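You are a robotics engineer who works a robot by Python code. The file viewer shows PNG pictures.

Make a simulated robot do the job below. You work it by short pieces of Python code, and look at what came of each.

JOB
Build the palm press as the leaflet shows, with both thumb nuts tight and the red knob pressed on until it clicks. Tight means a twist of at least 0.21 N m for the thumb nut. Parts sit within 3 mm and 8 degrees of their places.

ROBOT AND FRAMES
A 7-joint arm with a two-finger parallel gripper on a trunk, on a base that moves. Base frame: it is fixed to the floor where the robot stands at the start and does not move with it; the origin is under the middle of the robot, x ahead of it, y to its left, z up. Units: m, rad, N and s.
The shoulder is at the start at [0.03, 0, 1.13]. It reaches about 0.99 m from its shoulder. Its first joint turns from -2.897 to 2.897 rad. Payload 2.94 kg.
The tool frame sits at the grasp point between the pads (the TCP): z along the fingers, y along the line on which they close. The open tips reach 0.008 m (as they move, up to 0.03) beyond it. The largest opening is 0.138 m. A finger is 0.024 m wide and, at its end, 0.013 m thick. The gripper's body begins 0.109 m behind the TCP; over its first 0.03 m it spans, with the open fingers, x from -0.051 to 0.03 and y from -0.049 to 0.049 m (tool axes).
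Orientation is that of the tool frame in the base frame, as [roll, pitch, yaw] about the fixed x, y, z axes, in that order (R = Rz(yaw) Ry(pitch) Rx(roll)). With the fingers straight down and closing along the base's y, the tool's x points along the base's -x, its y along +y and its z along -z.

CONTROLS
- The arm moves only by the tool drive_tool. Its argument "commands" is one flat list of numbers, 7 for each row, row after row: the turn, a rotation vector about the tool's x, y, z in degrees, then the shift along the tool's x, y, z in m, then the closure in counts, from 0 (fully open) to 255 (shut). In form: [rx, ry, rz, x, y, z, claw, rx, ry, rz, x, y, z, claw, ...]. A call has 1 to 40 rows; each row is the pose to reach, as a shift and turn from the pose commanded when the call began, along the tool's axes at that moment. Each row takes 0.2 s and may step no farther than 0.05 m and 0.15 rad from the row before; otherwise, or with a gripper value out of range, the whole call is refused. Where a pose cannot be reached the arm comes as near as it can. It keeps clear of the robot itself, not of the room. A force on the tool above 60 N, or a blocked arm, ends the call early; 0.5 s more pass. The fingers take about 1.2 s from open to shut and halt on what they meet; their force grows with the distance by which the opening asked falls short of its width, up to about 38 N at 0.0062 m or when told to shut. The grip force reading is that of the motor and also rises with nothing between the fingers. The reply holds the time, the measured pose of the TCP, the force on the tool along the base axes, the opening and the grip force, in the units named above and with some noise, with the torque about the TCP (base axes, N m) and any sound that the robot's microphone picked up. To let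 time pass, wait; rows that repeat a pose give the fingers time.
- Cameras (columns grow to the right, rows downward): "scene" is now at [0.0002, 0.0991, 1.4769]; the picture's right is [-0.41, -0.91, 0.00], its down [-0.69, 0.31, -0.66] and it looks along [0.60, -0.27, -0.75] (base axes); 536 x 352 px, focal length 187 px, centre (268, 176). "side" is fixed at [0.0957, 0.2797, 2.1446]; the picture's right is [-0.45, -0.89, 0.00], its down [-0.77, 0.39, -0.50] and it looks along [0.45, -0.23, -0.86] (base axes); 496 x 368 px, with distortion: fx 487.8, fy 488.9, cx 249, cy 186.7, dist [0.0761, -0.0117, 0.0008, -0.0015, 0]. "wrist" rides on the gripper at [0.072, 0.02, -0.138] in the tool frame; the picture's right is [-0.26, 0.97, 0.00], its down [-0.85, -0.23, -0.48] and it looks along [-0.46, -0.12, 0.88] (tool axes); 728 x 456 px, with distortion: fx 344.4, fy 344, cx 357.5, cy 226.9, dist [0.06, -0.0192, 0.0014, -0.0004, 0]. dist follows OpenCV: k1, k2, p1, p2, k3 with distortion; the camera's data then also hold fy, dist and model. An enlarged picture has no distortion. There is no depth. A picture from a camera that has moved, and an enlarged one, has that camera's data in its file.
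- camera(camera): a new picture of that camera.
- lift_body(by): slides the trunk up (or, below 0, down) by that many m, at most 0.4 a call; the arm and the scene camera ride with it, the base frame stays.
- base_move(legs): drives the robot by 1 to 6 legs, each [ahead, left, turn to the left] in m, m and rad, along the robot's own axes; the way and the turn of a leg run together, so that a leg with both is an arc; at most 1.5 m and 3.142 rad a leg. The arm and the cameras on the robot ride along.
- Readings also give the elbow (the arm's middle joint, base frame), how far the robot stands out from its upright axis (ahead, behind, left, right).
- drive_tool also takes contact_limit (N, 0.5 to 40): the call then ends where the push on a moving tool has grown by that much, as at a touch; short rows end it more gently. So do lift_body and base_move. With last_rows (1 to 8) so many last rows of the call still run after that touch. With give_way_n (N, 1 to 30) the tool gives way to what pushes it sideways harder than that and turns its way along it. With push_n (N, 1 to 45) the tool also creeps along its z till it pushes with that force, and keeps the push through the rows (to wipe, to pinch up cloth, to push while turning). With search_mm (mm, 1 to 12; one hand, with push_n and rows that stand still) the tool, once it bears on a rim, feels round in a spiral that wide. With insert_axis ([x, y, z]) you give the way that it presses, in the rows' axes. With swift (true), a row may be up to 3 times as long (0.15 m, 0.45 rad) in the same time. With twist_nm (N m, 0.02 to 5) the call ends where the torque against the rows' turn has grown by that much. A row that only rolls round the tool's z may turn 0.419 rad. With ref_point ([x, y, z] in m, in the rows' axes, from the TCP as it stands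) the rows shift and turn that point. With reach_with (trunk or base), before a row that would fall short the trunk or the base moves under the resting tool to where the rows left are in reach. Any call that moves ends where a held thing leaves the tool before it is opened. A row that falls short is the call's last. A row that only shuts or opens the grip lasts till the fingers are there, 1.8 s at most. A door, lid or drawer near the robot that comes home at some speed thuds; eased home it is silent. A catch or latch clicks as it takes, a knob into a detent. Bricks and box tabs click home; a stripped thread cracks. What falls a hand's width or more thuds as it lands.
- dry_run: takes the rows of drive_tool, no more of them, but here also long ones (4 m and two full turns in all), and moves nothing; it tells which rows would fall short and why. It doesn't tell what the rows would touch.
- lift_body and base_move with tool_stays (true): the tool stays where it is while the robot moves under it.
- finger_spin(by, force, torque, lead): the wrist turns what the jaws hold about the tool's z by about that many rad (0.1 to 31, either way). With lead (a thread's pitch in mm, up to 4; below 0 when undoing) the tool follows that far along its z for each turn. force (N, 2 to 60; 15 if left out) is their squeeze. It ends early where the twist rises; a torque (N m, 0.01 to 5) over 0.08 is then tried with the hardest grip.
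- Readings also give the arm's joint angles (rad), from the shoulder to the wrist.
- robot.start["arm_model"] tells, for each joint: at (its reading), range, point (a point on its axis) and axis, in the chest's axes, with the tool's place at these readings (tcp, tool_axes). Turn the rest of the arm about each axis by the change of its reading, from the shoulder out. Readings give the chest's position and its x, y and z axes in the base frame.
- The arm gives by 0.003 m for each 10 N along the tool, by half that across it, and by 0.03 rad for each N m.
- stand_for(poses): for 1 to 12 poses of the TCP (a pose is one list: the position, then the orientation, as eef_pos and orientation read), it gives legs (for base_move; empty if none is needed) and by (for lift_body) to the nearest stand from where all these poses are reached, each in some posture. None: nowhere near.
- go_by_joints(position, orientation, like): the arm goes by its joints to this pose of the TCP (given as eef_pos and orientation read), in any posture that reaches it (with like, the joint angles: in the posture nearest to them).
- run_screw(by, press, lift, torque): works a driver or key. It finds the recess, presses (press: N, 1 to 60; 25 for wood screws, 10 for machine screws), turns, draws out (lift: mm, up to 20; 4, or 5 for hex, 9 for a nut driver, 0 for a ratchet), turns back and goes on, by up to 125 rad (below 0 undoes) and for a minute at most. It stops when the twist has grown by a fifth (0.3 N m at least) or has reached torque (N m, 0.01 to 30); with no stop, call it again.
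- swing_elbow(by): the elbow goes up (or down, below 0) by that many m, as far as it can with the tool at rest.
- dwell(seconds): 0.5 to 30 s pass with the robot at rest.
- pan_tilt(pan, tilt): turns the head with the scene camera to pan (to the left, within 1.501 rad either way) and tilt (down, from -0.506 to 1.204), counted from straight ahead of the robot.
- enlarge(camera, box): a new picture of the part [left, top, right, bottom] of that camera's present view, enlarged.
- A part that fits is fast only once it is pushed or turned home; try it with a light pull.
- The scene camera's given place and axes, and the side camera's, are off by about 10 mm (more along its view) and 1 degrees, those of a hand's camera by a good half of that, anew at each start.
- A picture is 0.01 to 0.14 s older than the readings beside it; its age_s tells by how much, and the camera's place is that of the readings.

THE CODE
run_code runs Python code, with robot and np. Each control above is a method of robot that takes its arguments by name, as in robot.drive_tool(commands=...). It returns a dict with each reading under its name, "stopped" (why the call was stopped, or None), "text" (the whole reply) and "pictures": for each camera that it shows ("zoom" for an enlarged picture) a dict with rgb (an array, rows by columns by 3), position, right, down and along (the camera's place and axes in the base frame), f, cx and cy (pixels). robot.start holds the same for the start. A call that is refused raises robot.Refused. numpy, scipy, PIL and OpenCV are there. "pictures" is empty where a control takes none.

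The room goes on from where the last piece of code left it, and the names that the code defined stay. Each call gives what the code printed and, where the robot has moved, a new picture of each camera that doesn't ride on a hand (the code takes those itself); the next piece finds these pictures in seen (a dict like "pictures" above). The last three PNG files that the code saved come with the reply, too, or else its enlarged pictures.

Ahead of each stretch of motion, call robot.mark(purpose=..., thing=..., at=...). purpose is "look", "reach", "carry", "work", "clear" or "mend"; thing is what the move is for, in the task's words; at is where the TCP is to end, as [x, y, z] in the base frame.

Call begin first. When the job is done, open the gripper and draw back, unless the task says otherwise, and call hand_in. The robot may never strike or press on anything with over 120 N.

Request:
begin()

```text
The code runs in /workdir/runs/start0.
time_s: 0.0
eef_pos: [0.2201, -0.2783, 1.1465]
orientation: [3.141, -0.001, -3.141]
wrist_force: [0.5, 0.1, 0.0]
moment: [0.01, 0.01, 0.01]
grip_width: 0.1378
finger_force: 0.0
joint angles: [-0.426, -0.375, -1.122, 1.993, -0.346, 1.333, -0.583]
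elbow: [-0.0648, -0.0754, 1.4689]
trunk travel left (down, up): [-0.35, 0.104]
robot x, y, heading: [-0.0038, 0.0021, 0.001]
stands out: [0.283, 0.283, 0.283, 0.371]
chest position: [0.0005, -0.0001, 1.1295]
chest axes: [[1.0, 0.0, 0.0], [0.0, 1.0, 0.0], [0.0, 0.0, 1.0]]
head pan, tilt: [-0.421, 0.855]
at 0 s; pictures: scene, side
```

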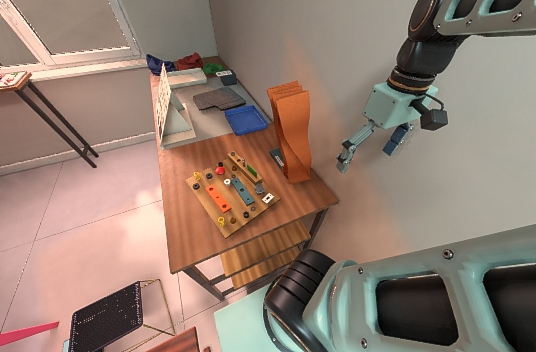

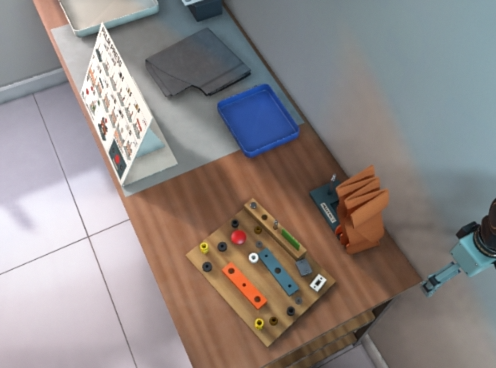

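```python
from PIL import Image
import cv2, json
print(robot.start.keys())
print(robot.start['arm_model'])
for k,v in robot.start['pictures'].items():
    print(k,{a:b for a,b in v.items() if a!='rgb'})
r1=robot.enlarge(camera='side',box=[180,190,345,355])
r2=robot.enlarge(camera='side',box=[60,20,200,190])
r3=robot.enlarge(camera='scene',box=[180,140,290,245])
for r in (r1,r2,r3):
    print(r['text'], r['pictures']['zoom']['rgb'].shape)
```

```text
dict_keys(['stopped', 'text', 'time_s', 'eef_pos', 'orientation', 'wrist_force', 'moment', 'grip_width', 'finger_force', 'joint angles', 'elbow', 'trunk travel left (down, up)', 'robot x, y, heading', 'stands out', 'chest position', 'chest axes', 'head pan, tilt', 'pictures', 'arm_model'])
{'at': [-0.42621, -0.37455, -1.12242, 1.99229, -0.34627, 1.33273, -0.58277], 'range': [[-2.86234, 2.86234], [-1.46608, 2.05949], [-2.56563, 2.56563], [0.03491, 2.56563], [-2.86234, 2.86234], [-2.00713, 2.00713], [-3.00197, 3.00197]], 'point': [[0.03, 0.0, -0.14], [0.03, 0.0, 0.0], [-0.006, -0.0163, 0.1005], [-0.0646, -0.0768, 0.3405], [0.0262, -0.1506, 0.3453], [0.2193, -0.2778, 0.2891], [0.2193, -0.2778, 0.2191]], 'axis': [[0.0, 0.0, -1.0], [-0.4134, 0.9106, 0.0], [-0.3332, -0.1513, 0.9306], [0.5845, 0.7414, 0.3298], [0.8114, -0.5347, -0.2361], [0.5502, 0.835, 0.0], [-0.0001, 0.0001, -1.0]], 'slides': [False, False, False, False, False, False, False], 'tcp': [0.2193, -0.2778, 0.0171], 'tool_axes': [[-1.0, -0.0001, 0.0001], [-0.0001, 1.0, 0.0001], [-0.0001, 0.0001, -1.0]]}
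scene {'position': array([2.0000e-04, 9.9100e-02, 1.4769e+00]), 'right': array([-0.4087, -0.9127,  0.    ]), 'down': array([-0.6886,  0.3084, -0.6563]), 'along': array([ 0.599 , -0.2683, -0.7545]), 'f': 186.6, 'cx': 268.0, 'cy': 176.0, 'age_s': 0.116}
wrist {'position': array([ 0.1453, -0.2599,  1.2834]), 'right': array([2.607e-01, 9.654e-01, 9.000e-04]), 'down': array([ 0.8492, -0.2297,  0.4756]), 'along': array([ 0.4594, -0.1233, -0.8797]), 'f': 344.4, 'cx': 357.5, 'cy': 226.9, 'fy': 344.0, 'dist': array([ 0.06  , -0.0192,  0.0014, -0.0004,  0.    ]), 'model': 'radial', 'age_s': 0.099}
side {'position': array([0.0957, 0.2797, 2.1446]), 'right': array([-0.4514, -0.8923,  0.    ]), 'down': array([-0.7707,  0.3899, -0.504 ]), 'along': array([ 0.4497, -0.2275, -0.8637]), 'f': 487.8, 'cx': 249.0, 'cy': 186.7, 'fy': 488.9, 'dist': array([ 0.0761, -0.0117,  0.0008, -0.0015,  0.    ]), 'model': 'radial', 'age_s': 0.115}
2.26 times; it has an f, cx and cy of its own (369, 496, 3)
2.19 times; it has an f, cx and cy of its own (369, 496, 3)
3.35 times; it has an f, cx and cy of its own (352, 536, 3)
at 0 s; pictures: 002_zoom.png, 003_zoom.png, 004_zoom.png
```

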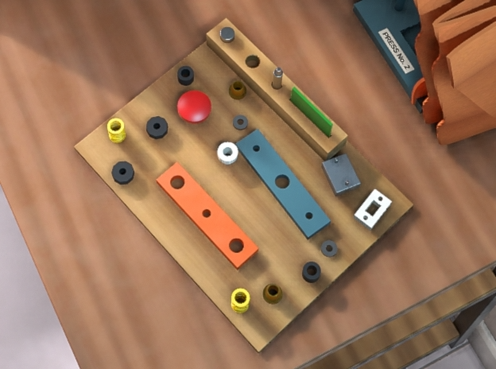

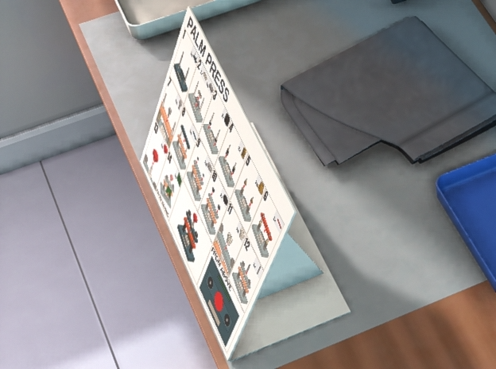

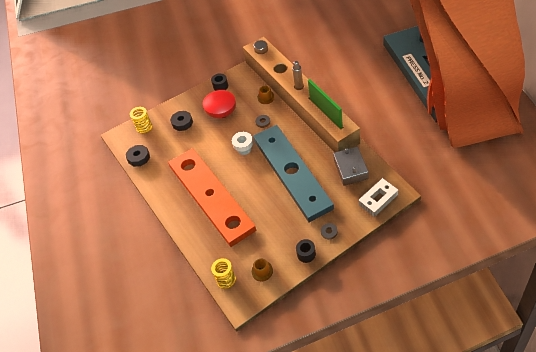

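```python
def save(r,name):
    p=r['pictures']['zoom'] if 'zoom' in r['pictures'] else list(r['pictures'].values())[0]
    Image.fromarray(p['rgb']).save(name); return p
z1=save(robot.enlarge(camera='side',box=[75,20,160,100]),'a.png')
z2=save(robot.enlarge(camera='side',box=[80,90,162,185]),'b.png')
z3=save(robot.enlarge(camera='side',box=[300,160,395,260]),'c.png')
```

```text
at 0 s; pictures: a.png, b.png, c.png
```

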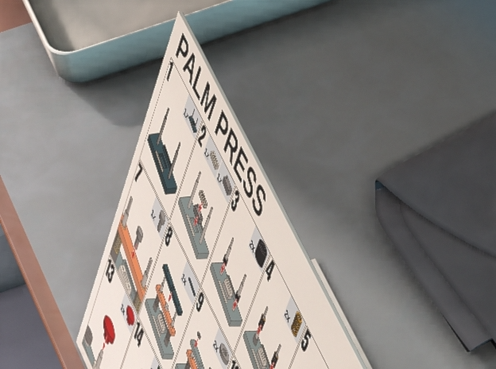

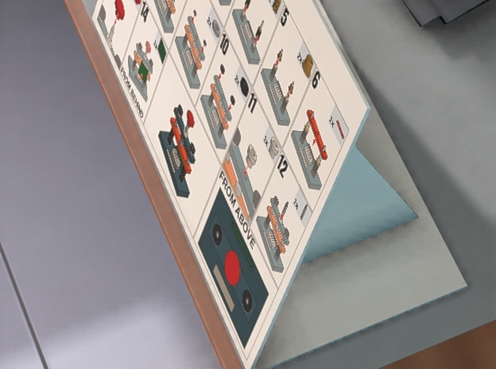

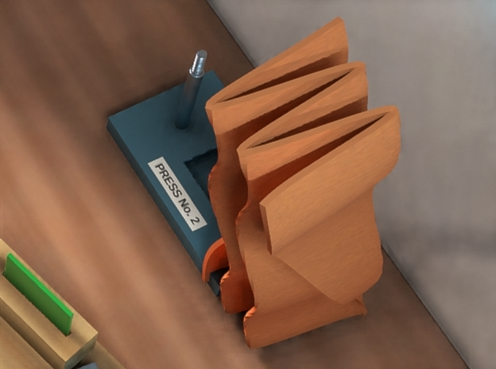

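```python
w=robot.camera(camera='wrist'); pw=save(w,'a.png'); print(w['text'])
z2=save(robot.enlarge(camera='scene',box=[240,70,350,200]),'b.png')
z3=save(robot.enlarge(camera='scene',box=[258,130,320,190]),'c.png')
```

```text
taken
at 0 s; pictures: a.png, b.png, c.png
```

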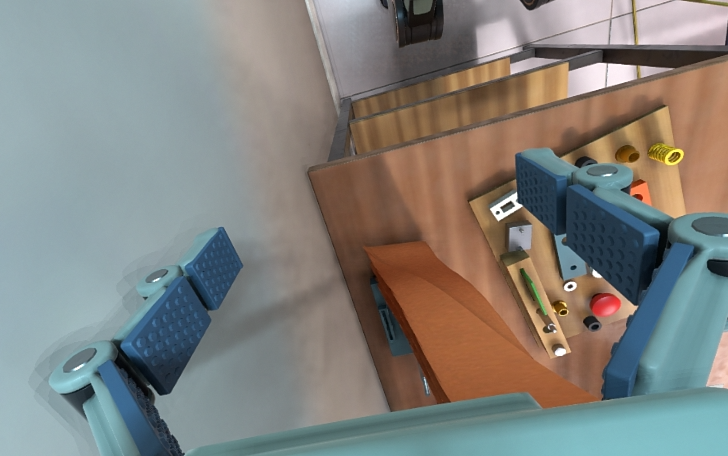

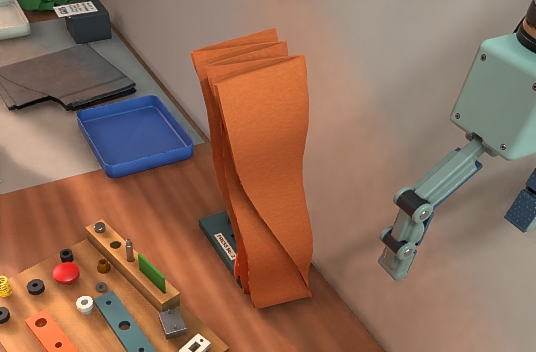

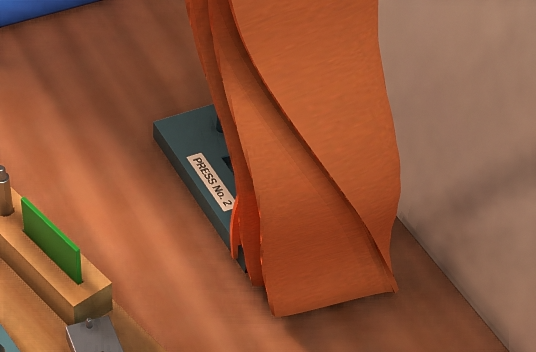

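```python
from scipy.spatial.transform import Rotation as Rot
def ray(p,uv):
    uv=np.array(uv,float)
    fx=p['f']; fy=p.get('fy',fx)
    if 'dist' in p and p['dist'] is not None:
        K=np.array([[fx,0,p['cx']],[0,fy,p['cy']],[0,0,1]])
        n=cv2.undistortPoints(uv.reshape(1,1,2),K,np.array(p['dist'],float)).ravel()
    else:
        n=np.array([(uv[0]-p['cx'])/fx,(uv[1]-p['cy'])/fy])
    d=n[0]*np.array(p['right'])+n[1]*np.array(p['down'])+np.array(p['along'])
    return np.array(p['position'],float), d/np.linalg.norm(d)
def proj(p,X):
    X=np.atleast_2d(np.array(X,float))-p['position']
    c=np.stack([X@p['right'],X@p['down'],X@p['along']],1)
    fx=p['f']; fy=p.get('fy',fx)
    K=np.array([[fx,0,p['cx']],[0,fy,p['cy']],[0,0,1]])
    d=np.array(p['dist'],float) if p.get('dist') is not None else np.zeros(5)
    return cv2.projectPoints(c,np.zeros(3),np.zeros(3),K,d)[0].reshape(-1,2)
def onz(p,uv,z):
    o,d=ray(p,uv); return o+d*(z-o[2])/d[2]
def tri(obs):
    A=np.zeros((3,3));b=np.zeros(3);rs=[]
    for p,uv in obs:
        o,d=ray(p,uv);M=np.eye(3)-np.outer(d,d);A+=M;b+=M@o;rs.append((o,M))
    X=np.linalg.solve(A,b)
    return X,[np.linalg.norm(M@(X-o)) for o,M in rs]
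np.set_printoptions(precision=4,suppress=True)
S=r1['pictures']['zoom'];C=r3['pictures']['zoom']
print({a:b for a,b in S.items() if a!='rgb'})
for n,a,b,c in [('board near-left',(260,350),(238,328),(667,105)),('board near right',(413,205),(421,199),(469,201)),('board far left',(75,147),(101,134),None),('knob',(194,105),(219,102),(605,304)),('white',(227,152),(242,141),(570,286)),('spring near',(240,298),(223,266),(675,156)),('pin top',(227,33),(261,45),(560,351))]:
    print(n,tri([(S,a),(C,b)]), tri([(S,a),(C,b),(pw,c)]) if c else '')
S0=robot.start['pictures']['side'];C0=robot.start['pictures']['scene']
print('table corner',tri([(S0,(422,283)),(C0,(340,202)),(pw,(309,168))]))
```

```text
{'position': array([0.0957, 0.2797, 2.1446]), 'right': array([-0.4514, -0.8923,  0.    ]), 'down': array([-0.7707,  0.3899, -0.504 ]), 'along': array([ 0.4497, -0.2275, -0.8637]), 'f': 1103.4, 'cx': 217.5, 'cy': -7.5, 'age_s': 0.115}
board near-left (array([0.3264, 0.1149, 0.8078]), [np.float64(0.013246687167151421), np.float64(0.01324668716715137)]) (array([0.3306, 0.1138, 0.7944]), [np.float64(0.013085622428196777), np.float64(0.013778438236939423), np.float64(0.001136659272930682)])
board near right (array([ 0.4133, -0.1573,  0.7659]), [np.float64(0.008177789750441724), np.float64(0.00817778975044166)]) (array([ 0.406 , -0.1502,  0.7849]), [np.float64(0.009347658076826087), np.float64(0.008150482137921251), np.float64(0.0017994665357163081)])
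board far left (array([0.6531, 0.2095, 0.8291]), [np.float64(0.012166869235578671), np.float64(0.012166869235578673)]) 
knob (array([0.6367, 0.0495, 0.836 ]), [np.float64(0.011164276433429184), np.float64(0.01116427643342931)]) (array([0.6475, 0.0462, 0.8169]), [np.float64(0.011173348241483734), np.float64(0.013018898659211135), np.float64(0.00391976380590742)])
white (array([0.5627, 0.0391, 0.8272]), [np.float64(0.011038712391867002), np.float64(0.011038712391867012)]) (array([0.6037, 0.0225, 0.7756]), [np.float64(0.01884297082886909), np.float64(0.02325791305945786), np.float64(0.026022014863604677)])
spring near (array([0.386 , 0.1107, 0.8398]), [np.float64(0.011080539879629855), np.float64(0.01108053987962993)]) (array([0.3911, 0.1094, 0.8261]), [np.float64(0.01097054395146976), np.float64(0.011798492082315225), np.float64(0.0015439989079316502)])
pin top (array([ 0.7048, -0.034 ,  0.8535]), [np.float64(0.009252527823808757), np.float64(0.009252527823808684)]) (array([ 0.7146, -0.0382,  0.8392]), [np.float64(0.008883260338933436), np.float64(0.011000065664390154), np.float64(0.002831985132508311)])
table corner (array([ 0.2924, -0.38  ,  0.7737]), [np.float64(0.005062094402370145), np.float64(0.005079571715024024), np.float64(0.003567537291575776)])
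at 0 s; pictures: none, as the robot has not moved
```

```python
ZS=z3; ZC=z2
zs=robot.enlarge(camera='side',box=[300,160,395,260])['pictures']['zoom']
print('cloth top near right',tri([(zs,(399,108)),(ZC,(304,55))]))
print('cloth top near left',tri([(zs,(261,203)),(ZC,(215,84))]))
print('cloth top far right',tri([(zs,(340,17)),(ZC,(276,29))]))
print('cloth top far left',tri([(zs,(206,104)),(ZC,(191,52))]))
print('cloth bottom near left',tri([(zs,(249,348)),(ZC,(257,308)),(pw,(424,241))]))
print('cloth bottom near right',tri([(zs,(367,313)),(ZC,(311,297)),(pw,(363,246))]))
print('base far left top',tri([(zs,(107,120)),(ZC,(199,220))]))
print('leaflet', tri([(S0,(104,23)),(C0,(164,61))]),tri([(S0,(153,118)),(C0,(171,90))]),tri([(S0,(121,183)),(C0,(160,144))]))
# mosaic of leaflet from side at 6x
tiles=[]
for box in ([70,15,153,76],[70,60,153,121],[80,95,163,156],[85,130,168,191]):
    tiles.append(robot.enlarge(camera='side',box=box)['pictures']['zoom'])
for t in tiles: print(t['f'],t['cx'],t['cy'],t['rgb'].shape)
Image.fromarray(np.vstack([np.hstack([tiles[0]['rgb'],tiles[1]['rgb']]),np.hstack([tiles[2]['rgb'],tiles[3]['rgb']])])).save('a.png')
```

```text
cloth top near right (array([ 0.4265, -0.2165,  1.2435]), [np.float64(0.0023391830208729834), np.float64(0.002339183020872993)])
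cloth top near left (array([ 0.4107, -0.1102,  1.2431]), [np.float64(0.004418368398521536), np.float64(0.004418368398521505)])
cloth top far right (array([ 0.4935, -0.222 ,  1.2433]), [np.float64(0.001815487167615566), np.float64(0.001815487167615526)])
cloth top far left (array([ 0.478 , -0.1155,  1.2451]), [np.float64(0.004792458770649412), np.float64(0.0047924587706494074)])
cloth bottom near left (array([ 0.462 , -0.2303,  0.7845]), [np.float64(0.004957957286305533), np.float64(0.003444843323131633), np.float64(0.001639071143101764)])
cloth bottom near right (array([ 0.4458, -0.3326,  0.7824]), [np.float64(0.005714008241009279), np.float64(0.003927122593744172), np.float64(0.0018749450467839357)])
base far left top (array([ 0.6859, -0.2233,  0.8117]), [np.float64(0.006379495600502771), np.float64(0.0063794956005028295)])
leaflet (array([1.3397, 0.1455, 1.1044]), [np.float64(0.007725330754726354), np.float64(0.007725330754726361)]) (array([0.9421, 0.1456, 1.102 ]), [np.float64(0.007130528903087907), np.float64(0.007130528903087851)]) (array([0.9614, 0.2949, 0.836 ]), [np.float64(0.013095856101217855), np.float64(0.01309585610121784)])
2965.0 1071.7 1030.1 (369, 496, 3)
2965.0 1074.2 762.6 (369, 496, 3)
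2959.1 1014.6 552.8 (369, 496, 3)
2962.0 986.1 342.4 (369, 496, 3)
at 0 s; pictures: a.png
```

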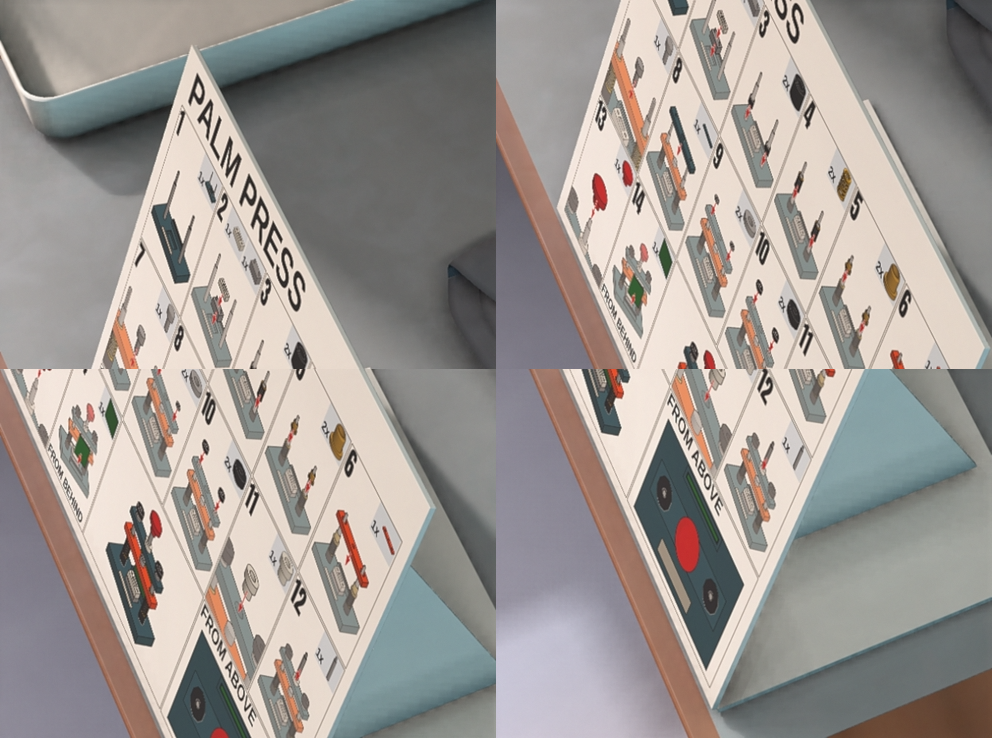

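```python
r=robot.dwell(seconds=2); print(r['text'])
z=save(robot.enlarge(camera='scene',box=[230,70,360,210]),'a.png')
z=save(robot.enlarge(camera='side',box=[290,150,420,280]),'b.png')
```

```text
time_s: 2.0
eef_pos: [0.2201, -0.2783, 1.1465]
orientation: [3.141, -0.001, -3.141]
wrist_force: [-0.3, -0.3, 1.0]
mean force: [-0.03, -0.12, 0.21]
moment: [-0.01, -0.01, 0.0]
grip_width: 0.1378
finger_force: 0.1
joint angles: [-0.426, -0.375, -1.122, 1.993, -0.346, 1.333, -0.583]
elbow: [-0.0648, -0.0754, 1.4689]
trunk travel left (down, up): [-0.35, 0.104]
robot x, y, heading: [-0.0038, 0.0021, 0.001]
stands out: [0.283, 0.283, 0.283, 0.371]
chest position: [0.0005, -0.0001, 1.1295]
chest axes: [[1.0, 0.0, 0.0], [0.0, 1.0, 0.0], [0.0, 0.0, 1.0]]
head pan, tilt: [-0.421, 0.855]
at 2 s; pictures: scene, side, a.png, b.png
```

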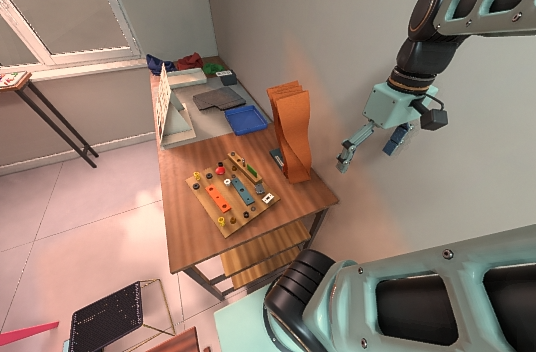

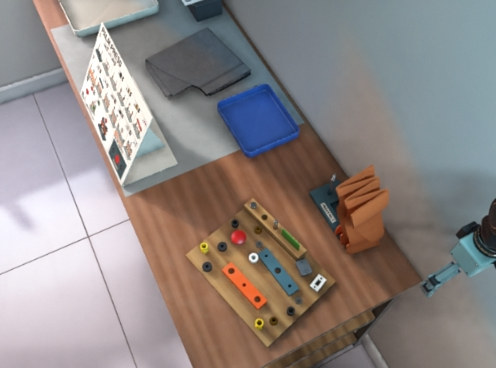

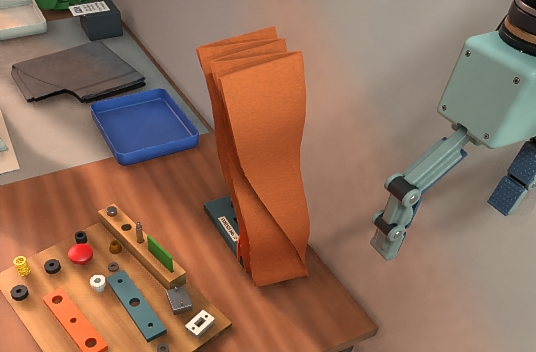

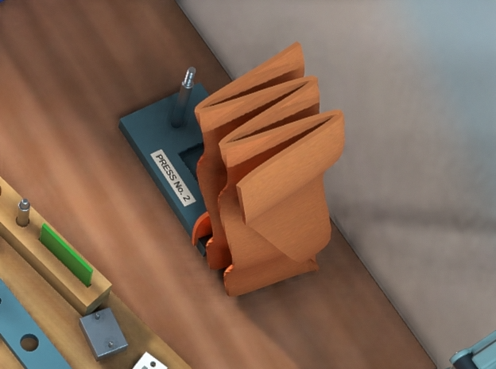

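```python
def rectify(pics,P0,U,V,W,H):
    # plane point P0 + u*U + v*V ; returns image
    uu,vv=np.meshgrid((np.arange(W)+.5)/W,(np.arange(H)+.5)/H)
    X=P0+uu[...,None]*U+vv[...,None]*V
    acc=np.zeros((H,W,3));wt=np.zeros((H,W,1))
    for p in pics:
        px=proj(p,X.reshape(-1,3)).reshape(H,W,2).astype(np.float32)
        im=cv2.remap(p['rgb'],px[...,0],px[...,1],cv2.INTER_CUBIC).astype(float)
        h,w_=p['rgb'].shape[:2]
        m=((px[...,0]>2)&(px[...,0]<w_-3)&(px[...,1]>2)&(px[...,1]<h-3))[...,None]
        acc+=im*m;wt+=m
    return (acc/np.maximum(wt,1)).clip(0,255).astype(np.uint8)
tl=[]
for y0 in range(15,160,20):
    for x0 in (70,78):
        tl.append(robot.enlarge(camera='side',box=[x0,y0,x0+83,y0+61])['pictures']['zoom'])
TL=onz(tiles[0],(191,47),1.10);TR=onz(tiles[2],(429,508-369),1.10)
o,d=ray(tiles[3],(719-496,711-369))
ux=(TR-TL)/np.linalg.norm(TR-TL)
t=((TR-o)@ux)/(d@ux);BR=o+t*d
print(TL,TR,BR,np.linalg.norm(TR-TL),np.linalg.norm(BR-TR))
BR=onz(tiles[3],(719-496,711-369),0.785);print(BR)
im=rectify(tl,TL,TR-TL,BR-TR,1600,1300)
Image.fromarray(im).save('a.png')
```

```text
[1.3543 0.1421 1.1   ] [0.9475 0.1408 1.1   ] [0.947  0.2832 0.8458] 0.40685467483887583 0.2913350262848799
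[0.9869 0.2834 0.785 ]
at 2 s; pictures: a.png
```

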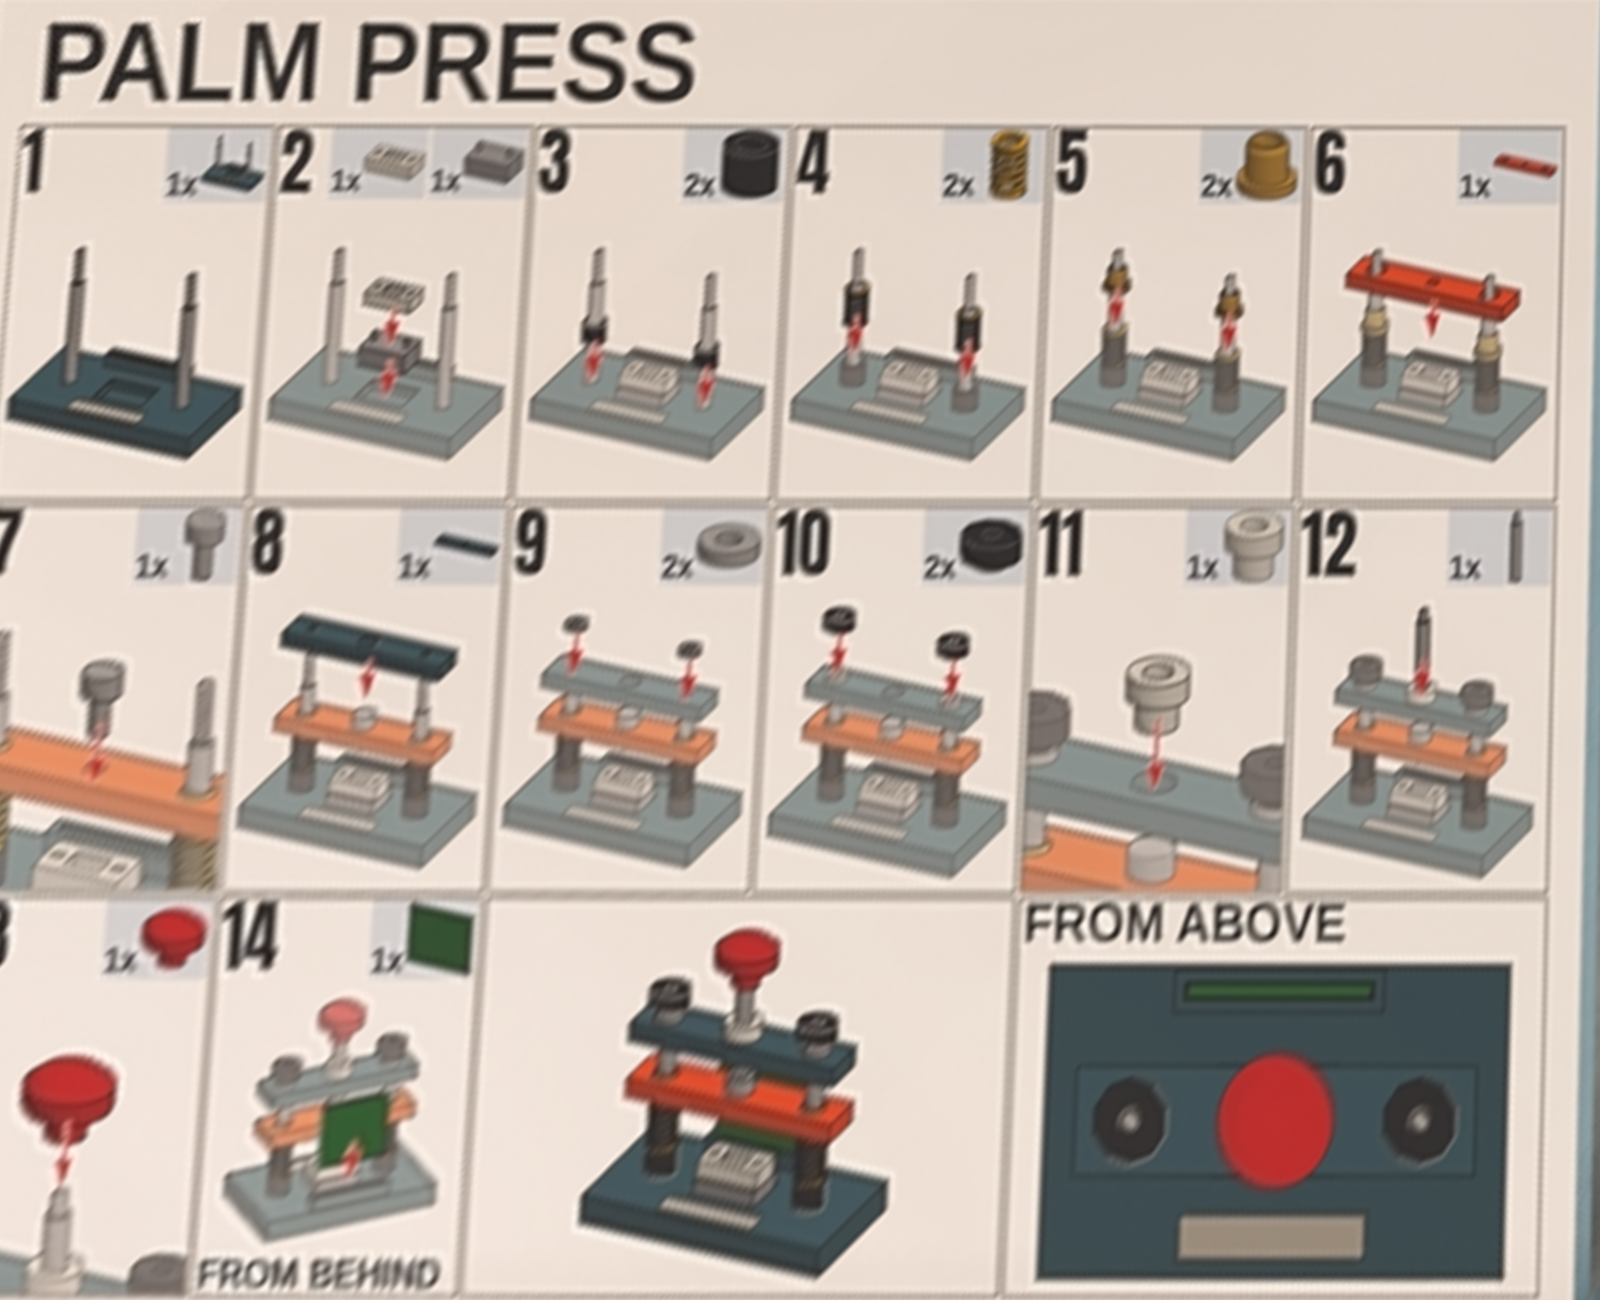

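```python
zt=0.775
print('table near left',onz(C0,(171,274),zt),'near right',onz(C0,(340,202),zt),onz(S0,(422,283),zt),onz(pw,(309,168),zt))
print('table left edge',onz(S0,(195,367),zt),onz(S0,(35,0),zt))
print('table right edge',onz(S0,(305,130),zt),onz(S0,(222,0),zt),onz(pw,(390,410),zt))
print('base corners',onz(zs,(107,120),0.795),onz(zs,(195,260),0.795),onz(zs,(222,300),0.795),'post foot',onz(zs,(183,123),0.795))
tz=[]
for box in ([180,225,263,286],[225,190,308,251],[200,290,283,351],[260,255,343,316],[215,245,298,306]):
    tz.append(robot.enlarge(camera='side',box=box)['pictures']['zoom'])
Image.fromarray(np.vstack([np.hstack([tz[0]['rgb'],tz[1]['rgb']]),np.hstack([tz[2]['rgb'],tz[3]['rgb']])])).save('a.png')
z=save(robot.enlarge(camera='wrist',box=[345,225,466,400]),'b.png')
z=save(robot.enlarge(camera='side',box=[315,200,377,262]),'c.png')
```

```text
table near left [0.2874 0.3342 0.775 ] near right [ 0.2867 -0.3801  0.775 ] [ 0.2968 -0.3821  0.775 ] [ 0.2922 -0.3761  0.775 ]
table left edge [0.381  0.2954 0.775 ] [1.982  0.2977 0.775 ]
table right edge [ 0.9243 -0.358   0.775 ] [ 1.6536 -0.384   0.775 ] [ 0.8931 -0.3838  0.775 ]
base corners [ 0.6932 -0.2365  0.795 ] [ 0.5462 -0.234   0.795 ] [ 0.5059 -0.2346  0.795 ] post foot [ 0.6612 -0.2931  0.795 ]
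at 2 s; pictures: a.png, b.png, c.png
```

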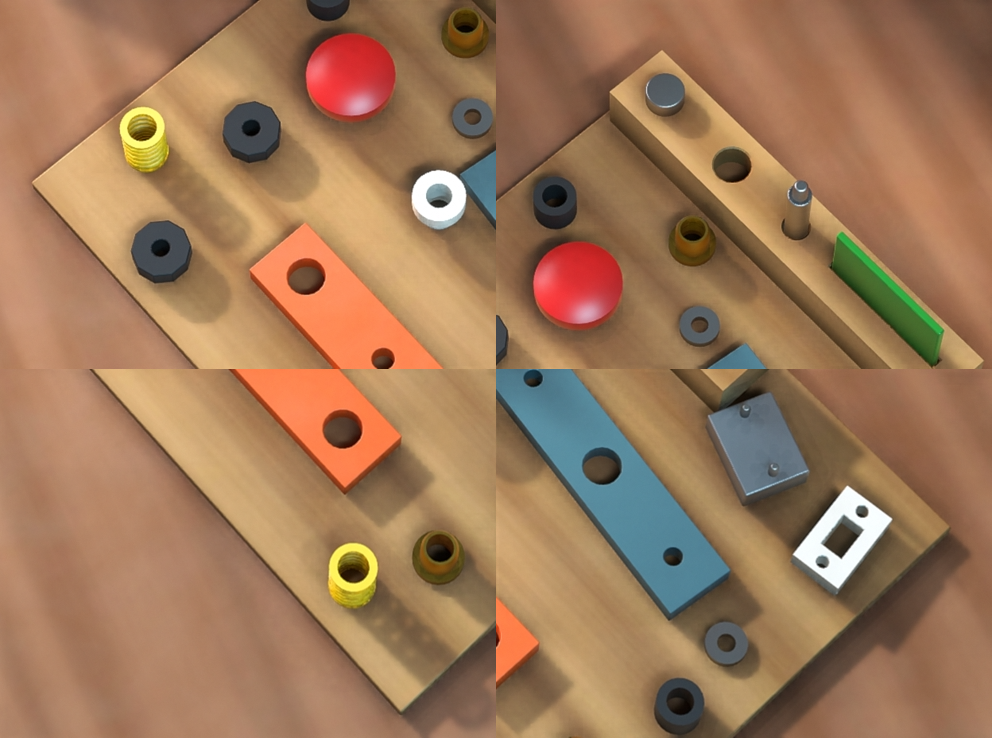

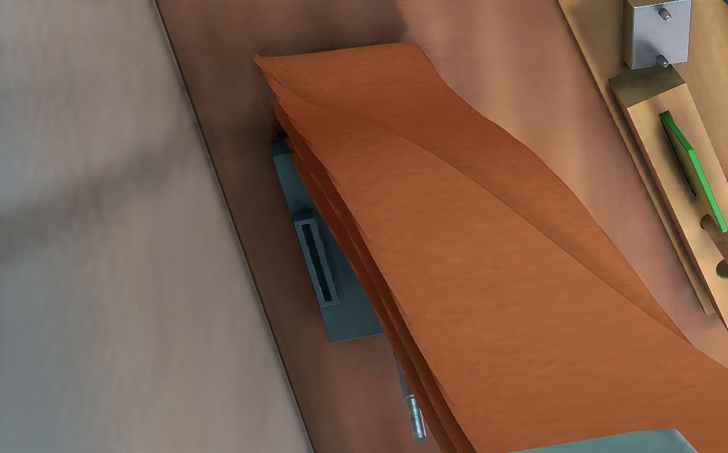

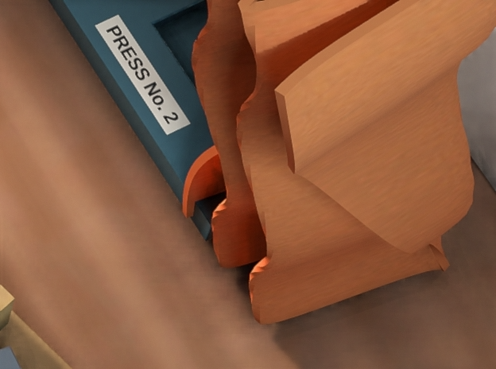

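```python
AM=robot.start['arm_model']
q0=np.array(AM['at']);PT=np.array(AM['point']);AX=np.array(AM['axis']);RG=np.array(AM['range'])
def fk(q,chest=np.array([0,0,1.1295]),pts=False):
    R=np.eye(3);t=np.zeros(3);P=[]
    for i in range(7):
        P.append(R@PT[i]+t+chest)
        Ri=Rot.from_rotvec(AX[i]/np.linalg.norm(AX[i])*(q[i]-q0[i])).as_matrix()
        t=R@(PT[i]-Ri@PT[i])+t;R=R@Ri
    p=R@np.array(AM['tcp'])+t+chest;Rt=R@np.array(AM['tool_axes']).T
    return (p,Rt,np.array(P)) if pts else (p,Rt)
def Rdown(a):
    # fingers down, tool x (camera side) at heading a degrees
    a=np.radians(a);x=np.array([np.cos(a),np.sin(a),0]);z=np.array([0,0,-1.]);return np.stack([x,np.cross(z,x),z],1)
def eul(R): return Rot.from_matrix(R).as_euler('xyz')
poses=[[0.655,-0.29,0.83],[0.655,-0.29,0.97],[0.605,-0.335,0.9],[0.715,-0.04,0.86],[0.715,-0.04,0.93],[0.63,0.17,0.82],[0.39,0.11,0.82],[0.605,-0.29,1.0]]
print(robot.stand_for(poses=[list(p)+list(eul(Rdown(20))) for p in poses])['text'])
zw=save(robot.enlarge(camera='wrist',box=[280,0,520,190]),'a.png')
z=save(robot.enlarge(camera='scene',box=[320,60,460,190]),'b.png')
z=save(robot.enlarge(camera='scene',box=[140,40,280,140]),'c.png')
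print(onz(pw,(336,95),0),onz(pw,(315,10),0),onz(pw,(305,10),0.08))
```

```text
legs: None
by: None
[ 0.2903 -0.3755  0.    ] [ 0.0383 -0.3668  0.    ] [ 0.0375 -0.3883  0.08  ]
at 2 s; pictures: scene, side, a.png, b.png, c.png
```

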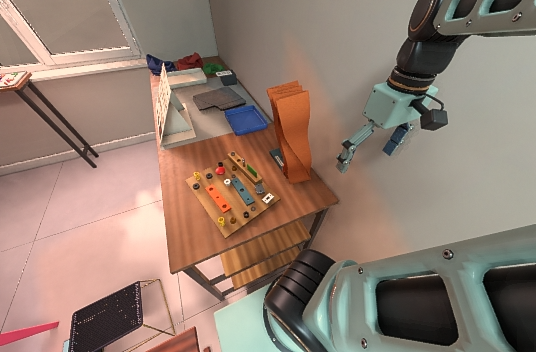

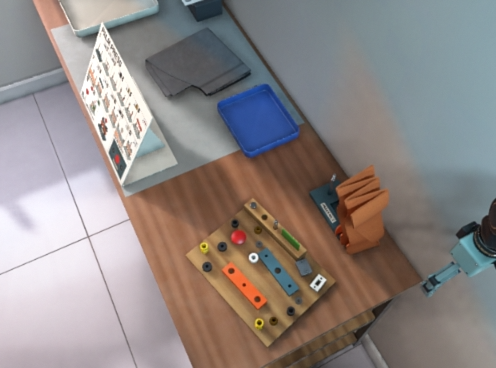

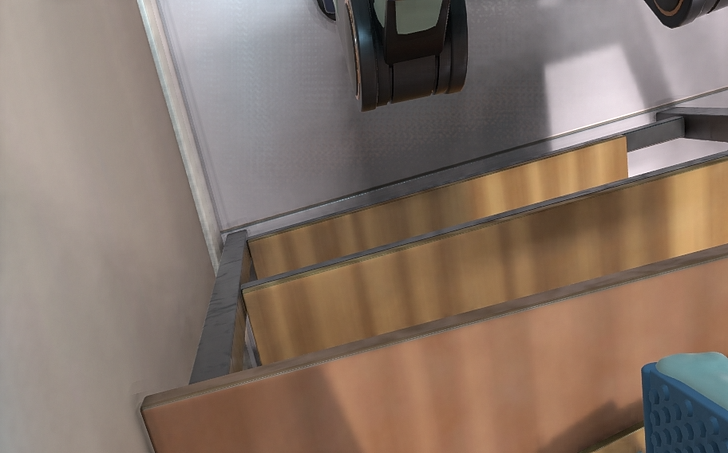

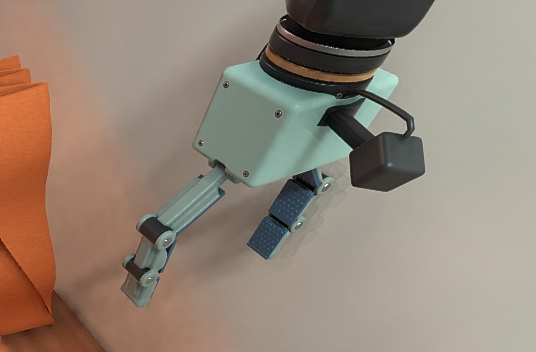

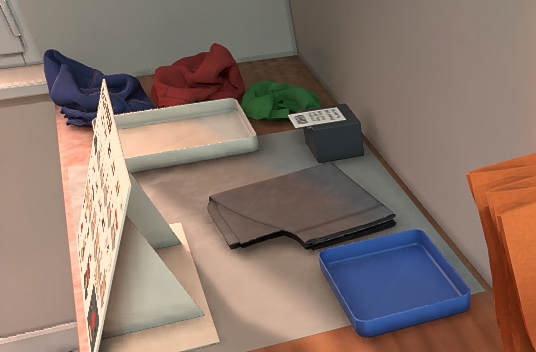

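```python
from scipy.optimize import least_squares
def ik(p,R,qi,chest=np.array([0,0,1.1295]),w=0.003):
    def f(q):
        pp,RR=fk(q,chest)
        return np.r_[(pp-p),0.3*Rot.from_matrix(RR@R.T).as_rotvec(),w*(q-qi)*0.3]
    s=least_squares(f,np.clip(qi,RG[:,0]+1e-3,RG[:,1]-1e-3),bounds=(RG[:,0],RG[:,1]))
    return s.x,np.linalg.norm(f(s.x)[:6])
def cur(r): return np.array(r['eef_pos']),Rot.from_euler('xyz',r['orientation']).as_matrix()
p_,R_=cur(r)
def row(p,R,c,p0,R0): return list(np.degrees(Rot.from_matrix(R0.T@R).as_rotvec()))+list(R0.T@(np.array(p)-p0))+[c]
for p in poses:
    q,e=ik(np.array(p),Rdown(20),np.array([0.2,1.0,0,0.8,0,1.3,2.5]))
    t=robot.stand_for(poses=[list(p)+list(eul(Rdown(20)))])['text'].replace('\n',' ')
    d=robot.dry_run(commands=row([0.45,-0.1,1.1],Rdown(90),0,p_,R_)+row(p,Rdown(20),0,p_,R_))
    print(p,q.round(2),round(e,4),t,'|',d['text'].replace('\n',' '))
```

```text
[0.655, -0.29, 0.83] [ 0.43  1.26 -0.01  0.71  0.01  1.17  2.35] 0.0 legs: None by: None | every row is in reach
[0.655, -0.29, 0.97] [ 0.43  1.11 -0.01  0.61  0.01  1.43  2.35] 0.0 legs: None by: None | every row is in reach
[0.605, -0.335, 0.9] [ 0.52  1.05 -0.02  0.92  0.02  1.17  2.26] 0.0 legs: [] by: 0.0 | every row is in reach
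[0.715, -0.04, 0.86] [ 0.05  1.2  -0.02  0.75  0.02  1.2   2.73] 0.0 legs: [[0.9, 0.525, 0.0]] by: 0.0 | every row is in reach
[0.715, -0.04, 0.93] [ 0.05  1.12 -0.01  0.7   0.01  1.32  2.73] 0.0 legs: [[0.9, 0.525, 0.0]] by: 0.0 | every row is in reach
[0.63, 0.17, 0.82] [-0.34  1.04 -0.11  1.2   0.12  0.91  3.  ] 0.0 legs: [[0.0, 0.075, 0.0]] by: 0.0 | every row is in reach
[0.39, 0.11, 0.82] [-0.36  0.59 -0.08  2.22  0.13  0.34  2.97] 0.0 legs: [] by: 0.0 | every row is in reach
[0.605, -0.29, 1.0] [ 0.45  0.87 -0.03  0.97  0.02  1.3   2.31] 0.0 legs: [] by: 0.1 | every row is in reach
at 2 s; pictures: scene, side
```

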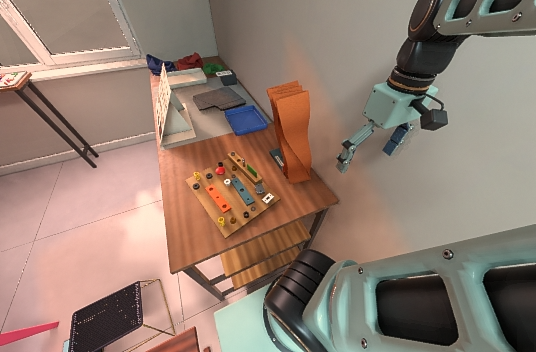

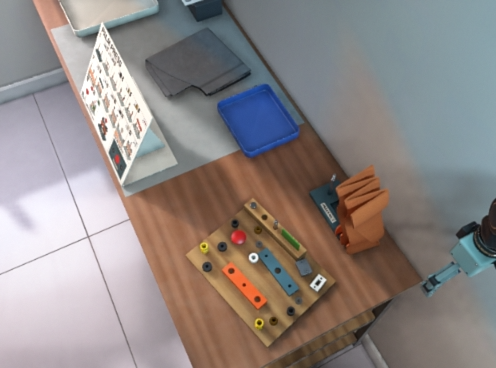

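```python
import pickle
LAST=r; CLAW=0; PICS={}
def head(R):
    return np.degrees(np.arctan2(R[1,0],R[0,0]))
def Rof(s): return Rot.from_rotvec([s[4],s[5],0]).as_matrix()@Rdown(s[3])
def state(r=None):
    p,R=cur(r or LAST)
    z=R[:,2];ax=np.cross([0,0,-1],z);n=np.linalg.norm(ax)
    tv=ax/n*np.arcsin(n) if n>1e-9 else np.zeros(3)
    a=head(Rot.from_rotvec(-tv).as_matrix()@R)
    if a<-60:a+=360
    return np.r_[p,a,tv[:2]]
def plan(wps,claw=None,blend=0.5,s0=None):
    # wps: (xyz, heading, speed[, claw from the start of this leg][, tilt])
    s=state() if s0 is None else np.array(s0,float);c=CLAW if claw is None else claw
    dt=0.01;tr=[s];cl=[c]
    for w in wps:
        if len(w)>3 and w[3] is not None:c=w[3]
        t=np.r_[w[0],w[1],(w[4] if len(w)>4 else (0,0))]
        T=max(np.linalg.norm(t[:3]-s[:3])/w[2],np.radians(abs(t[3]-s[3]))/0.70,np.linalg.norm(t[4:]-s[4:])/0.4,dt)
        n=int(np.ceil(T/dt))
        for i in range(1,n+1):tr.append(s+(t-s)*i/n);cl.append(c)
        s=t
    tr=np.array(tr);k=max(1,int(blend/dt))
    pad=np.vstack([np.repeat(tr[:1],k-1,0),tr,np.repeat(tr[-1:],k-1,0)])
    sm=np.stack([np.convolve(pad[:,j],np.ones(k)/k,'valid') for j in range(6)],1)
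    cl=[cl[1]]*(k//2)+cl+[cl[-1]]*(k-1-k//2)
    n=max(1,int(np.ceil((len(sm)-1)*dt/0.2)))
    idx=np.round(np.linspace(0,len(sm)-1,n+1)[1:]).astype(int)
    return [(sm[i],cl[min(i,len(cl)-1)]) for i in idx]
def brief(r):
    s=state(r)
    print('t',r['time_s'],'p',s[:3].round(4),'a %.2f'%s[3],'tilt',s[4:].round(3),'F',r.get('mean force',r['wrist_force']),'M',r['moment'],'w',r['grip_width'],'gf',r['finger_force'],'stop:',r['stopped'])
    extra=[l for l in r['text'].split('\n') if l.split(':')[0] not in ('time_s','eef_pos','orientation','wrist_force','moment','grip_width','finger_force','joint angles','elbow','trunk travel left (down, up)','robot x, y, heading','stands out','chest position','chest axes','head pan, tilt','mean force')]
    if extra:print('   ',extra)
def run(rows,hold=0,s0=None,dry=False,**kw):
    global LAST,CLAW
    rows=rows+[rows[-1]]*hold
    s=state() if s0 is None else np.array(s0,float)
    while rows:
        ch,rows=rows[:40],rows[40:]
        p0,R0=s[:3],Rof(s)
        cmd=[float(v) for st,c in ch for v in row(st[:3],Rof(st),c,p0,R0)]
        if dry:
            print(robot.dry_run(commands=cmd)['text']);return
        LAST=robot.drive_tool(commands=cmd,**kw);CLAW=ch[-1][1];s=ch[-1][0]
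        if LAST['stopped']:break
    brief(LAST);return LAST
def go(wps,blend=0.5,hold=0,s0=None,dry=False,**kw):
    return run(plan(wps,blend=blend,s0=s0),hold=hold,s0=s0,dry=dry,**kw)
def snap(name,cam='wrist',box=None,file=None):
    r=robot.camera(camera=cam) if box is None else robot.enlarge(camera=cam,box=[int(round(b)) for b in box])
    p=r['pictures']['zoom' if box is not None else cam];p['cam']=cam;p['tcp']=state();PICS[name]=p
    if file:Image.fromarray(p['rgb']).save(file)
    return p
print(r['eef_pos'],r['orientation'],state())
robot.mark(purpose='look',thing='orange cloth in front of the palm press base',at=[0.452,-0.166,1.30])
go([([0.30,-0.22,1.29],145,0.2),([0.452,-0.166,1.30],90,0.2)])
print(LAST['joint angles'],LAST['elbow'])
snap('w1',file='a.png');
```

```text
[0.2201, -0.2783, 1.1465] [3.141, -0.001, -3.141] [  0.2201  -0.2783   1.1465 180.0339   0.0006   0.001 ]
t 5.3 p [ 0.4508 -0.165   1.2998] a 90.24 tilt [-0.001  0.004] F [-0.8, -0.6, 0.4] M [0.0, -0.01, 0.01] w 0.1378 gf 0.0 stop: None
    ["joints allow a turn about the tool's z of: [2.269, -4.189]"]
[-0.284, 0.328, -0.949, 1.15, 0.267, 1.791, 0.988] [0.1685, 0.0114, 1.4655]
at 5 s; pictures: scene, side, a.png
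```

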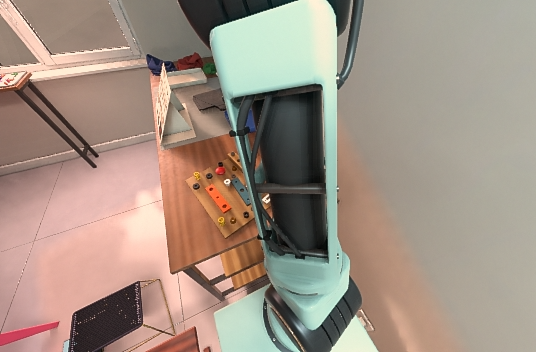

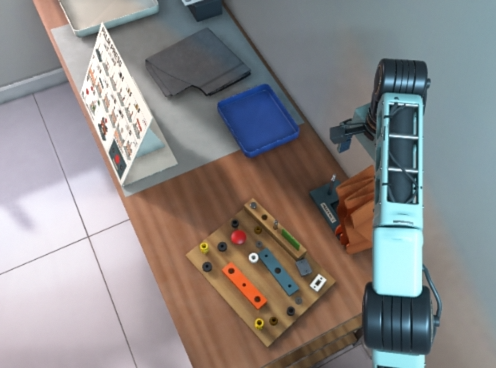

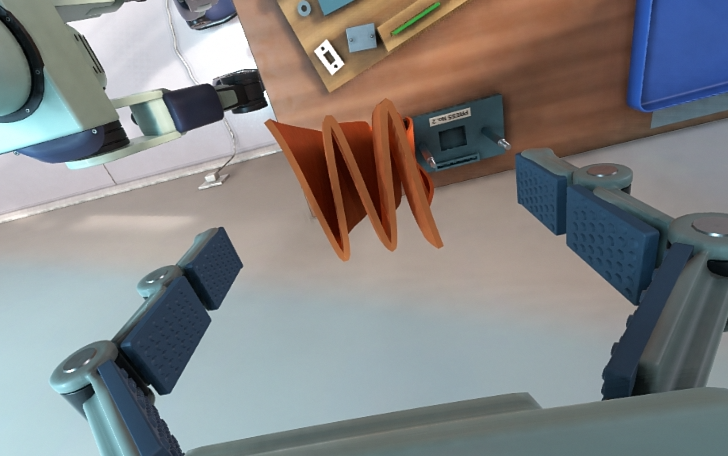

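```python
p=snap('w1b',box=[395,85,525,195],file='a.png')
snap('w1c',box=[295,0,455,100],file='b.png')
w1=PICS['w1']
print('far left',tri([(zs,(206,104)),(ZC,(191,52)),(w1,(385,99))]))
print('far right',tri([(zs,(340,17)),(ZC,(276,29)),(w1,(441,247))]))
print('near right',tri([(zs,(399,108)),(ZC,(304,55)),(w1,(345,260))]))
print('near left',tri([(zs,(261,203)),(ZC,(215,84)),(w1,(266,122))]))
```

```text
far left (array([ 0.4781, -0.1187,  1.2443]), [np.float64(0.002117451653044656), np.float64(0.007548962255795858), np.float64(0.0054442204717543964)])
far right (array([ 0.4922, -0.2217,  1.2446]), [np.float64(0.0012649147529504036), np.float64(0.0025464621047594123), np.float64(0.0013945023503396403)])
near right (array([ 0.4272, -0.2173,  1.2429]), [np.float64(0.00225789843118144), np.float64(0.002493035092882301), np.float64(0.0005259696172722269)])
near left (array([ 0.4118, -0.114 ,  1.2415]), [np.float64(0.0020695227446648956), np.float64(0.007126032684335777), np.float64(0.005284758315509472)])
at 5 s; pictures: a.png, b.png
```

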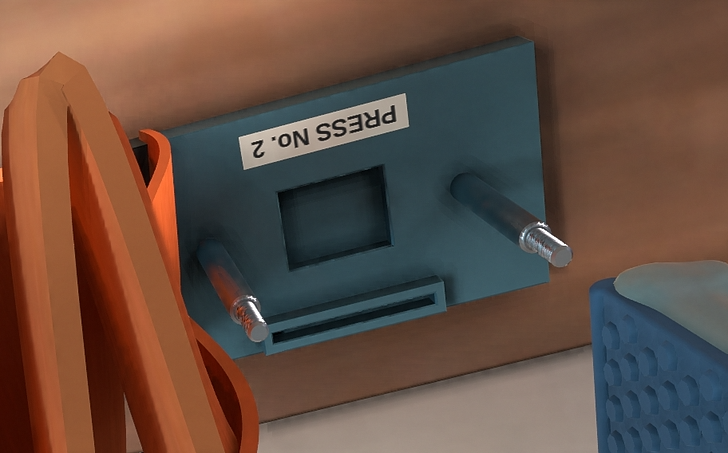

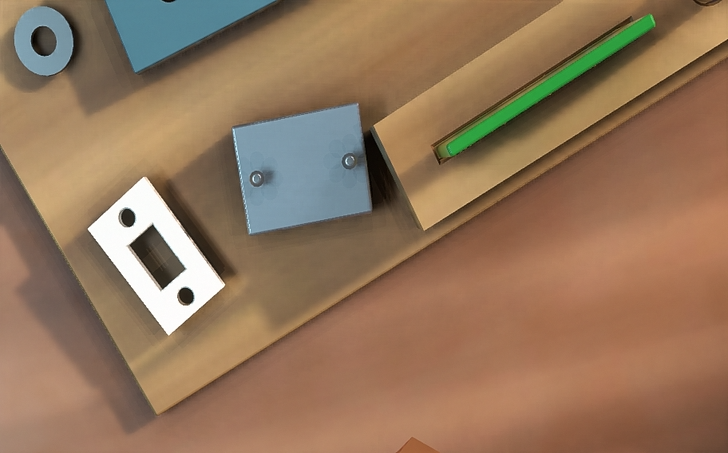

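```python
robot.mark(purpose='look',thing='orange cloth: feel whether it blocks the way to the press',at=[0.452,-0.168,1.225])
go([([0.452,-0.168,1.225],90,0.12)],blend=0.4)
snap('w2',file='a.png')
run([(state(),160)])
snap('w3',file='b.png');
```

```text
t 6.9 p [ 0.4528 -0.1694  1.2261] a 89.84 tilt [-0.003 -0.005] F [0.3, 0.4, -0.6] M [0.0, -0.01, -0.01] w 0.1378 gf 0.0 stop: None
    ["joints allow a turn about the tool's z of: [2.618, -4.189]"]
t 8.0 p [ 0.4528 -0.1695  1.2262] a 89.78 tilt [ 0.003 -0.008] F [0.07, 0.18, -0.03] M [0.04, -0.02, 0.01] w 0.0516 gf 0.1 stop: None
    ["joints allow a turn about the tool's z of: [2.618, -4.189]"]
at 8 s; pictures: scene, side, a.png, b.png
```

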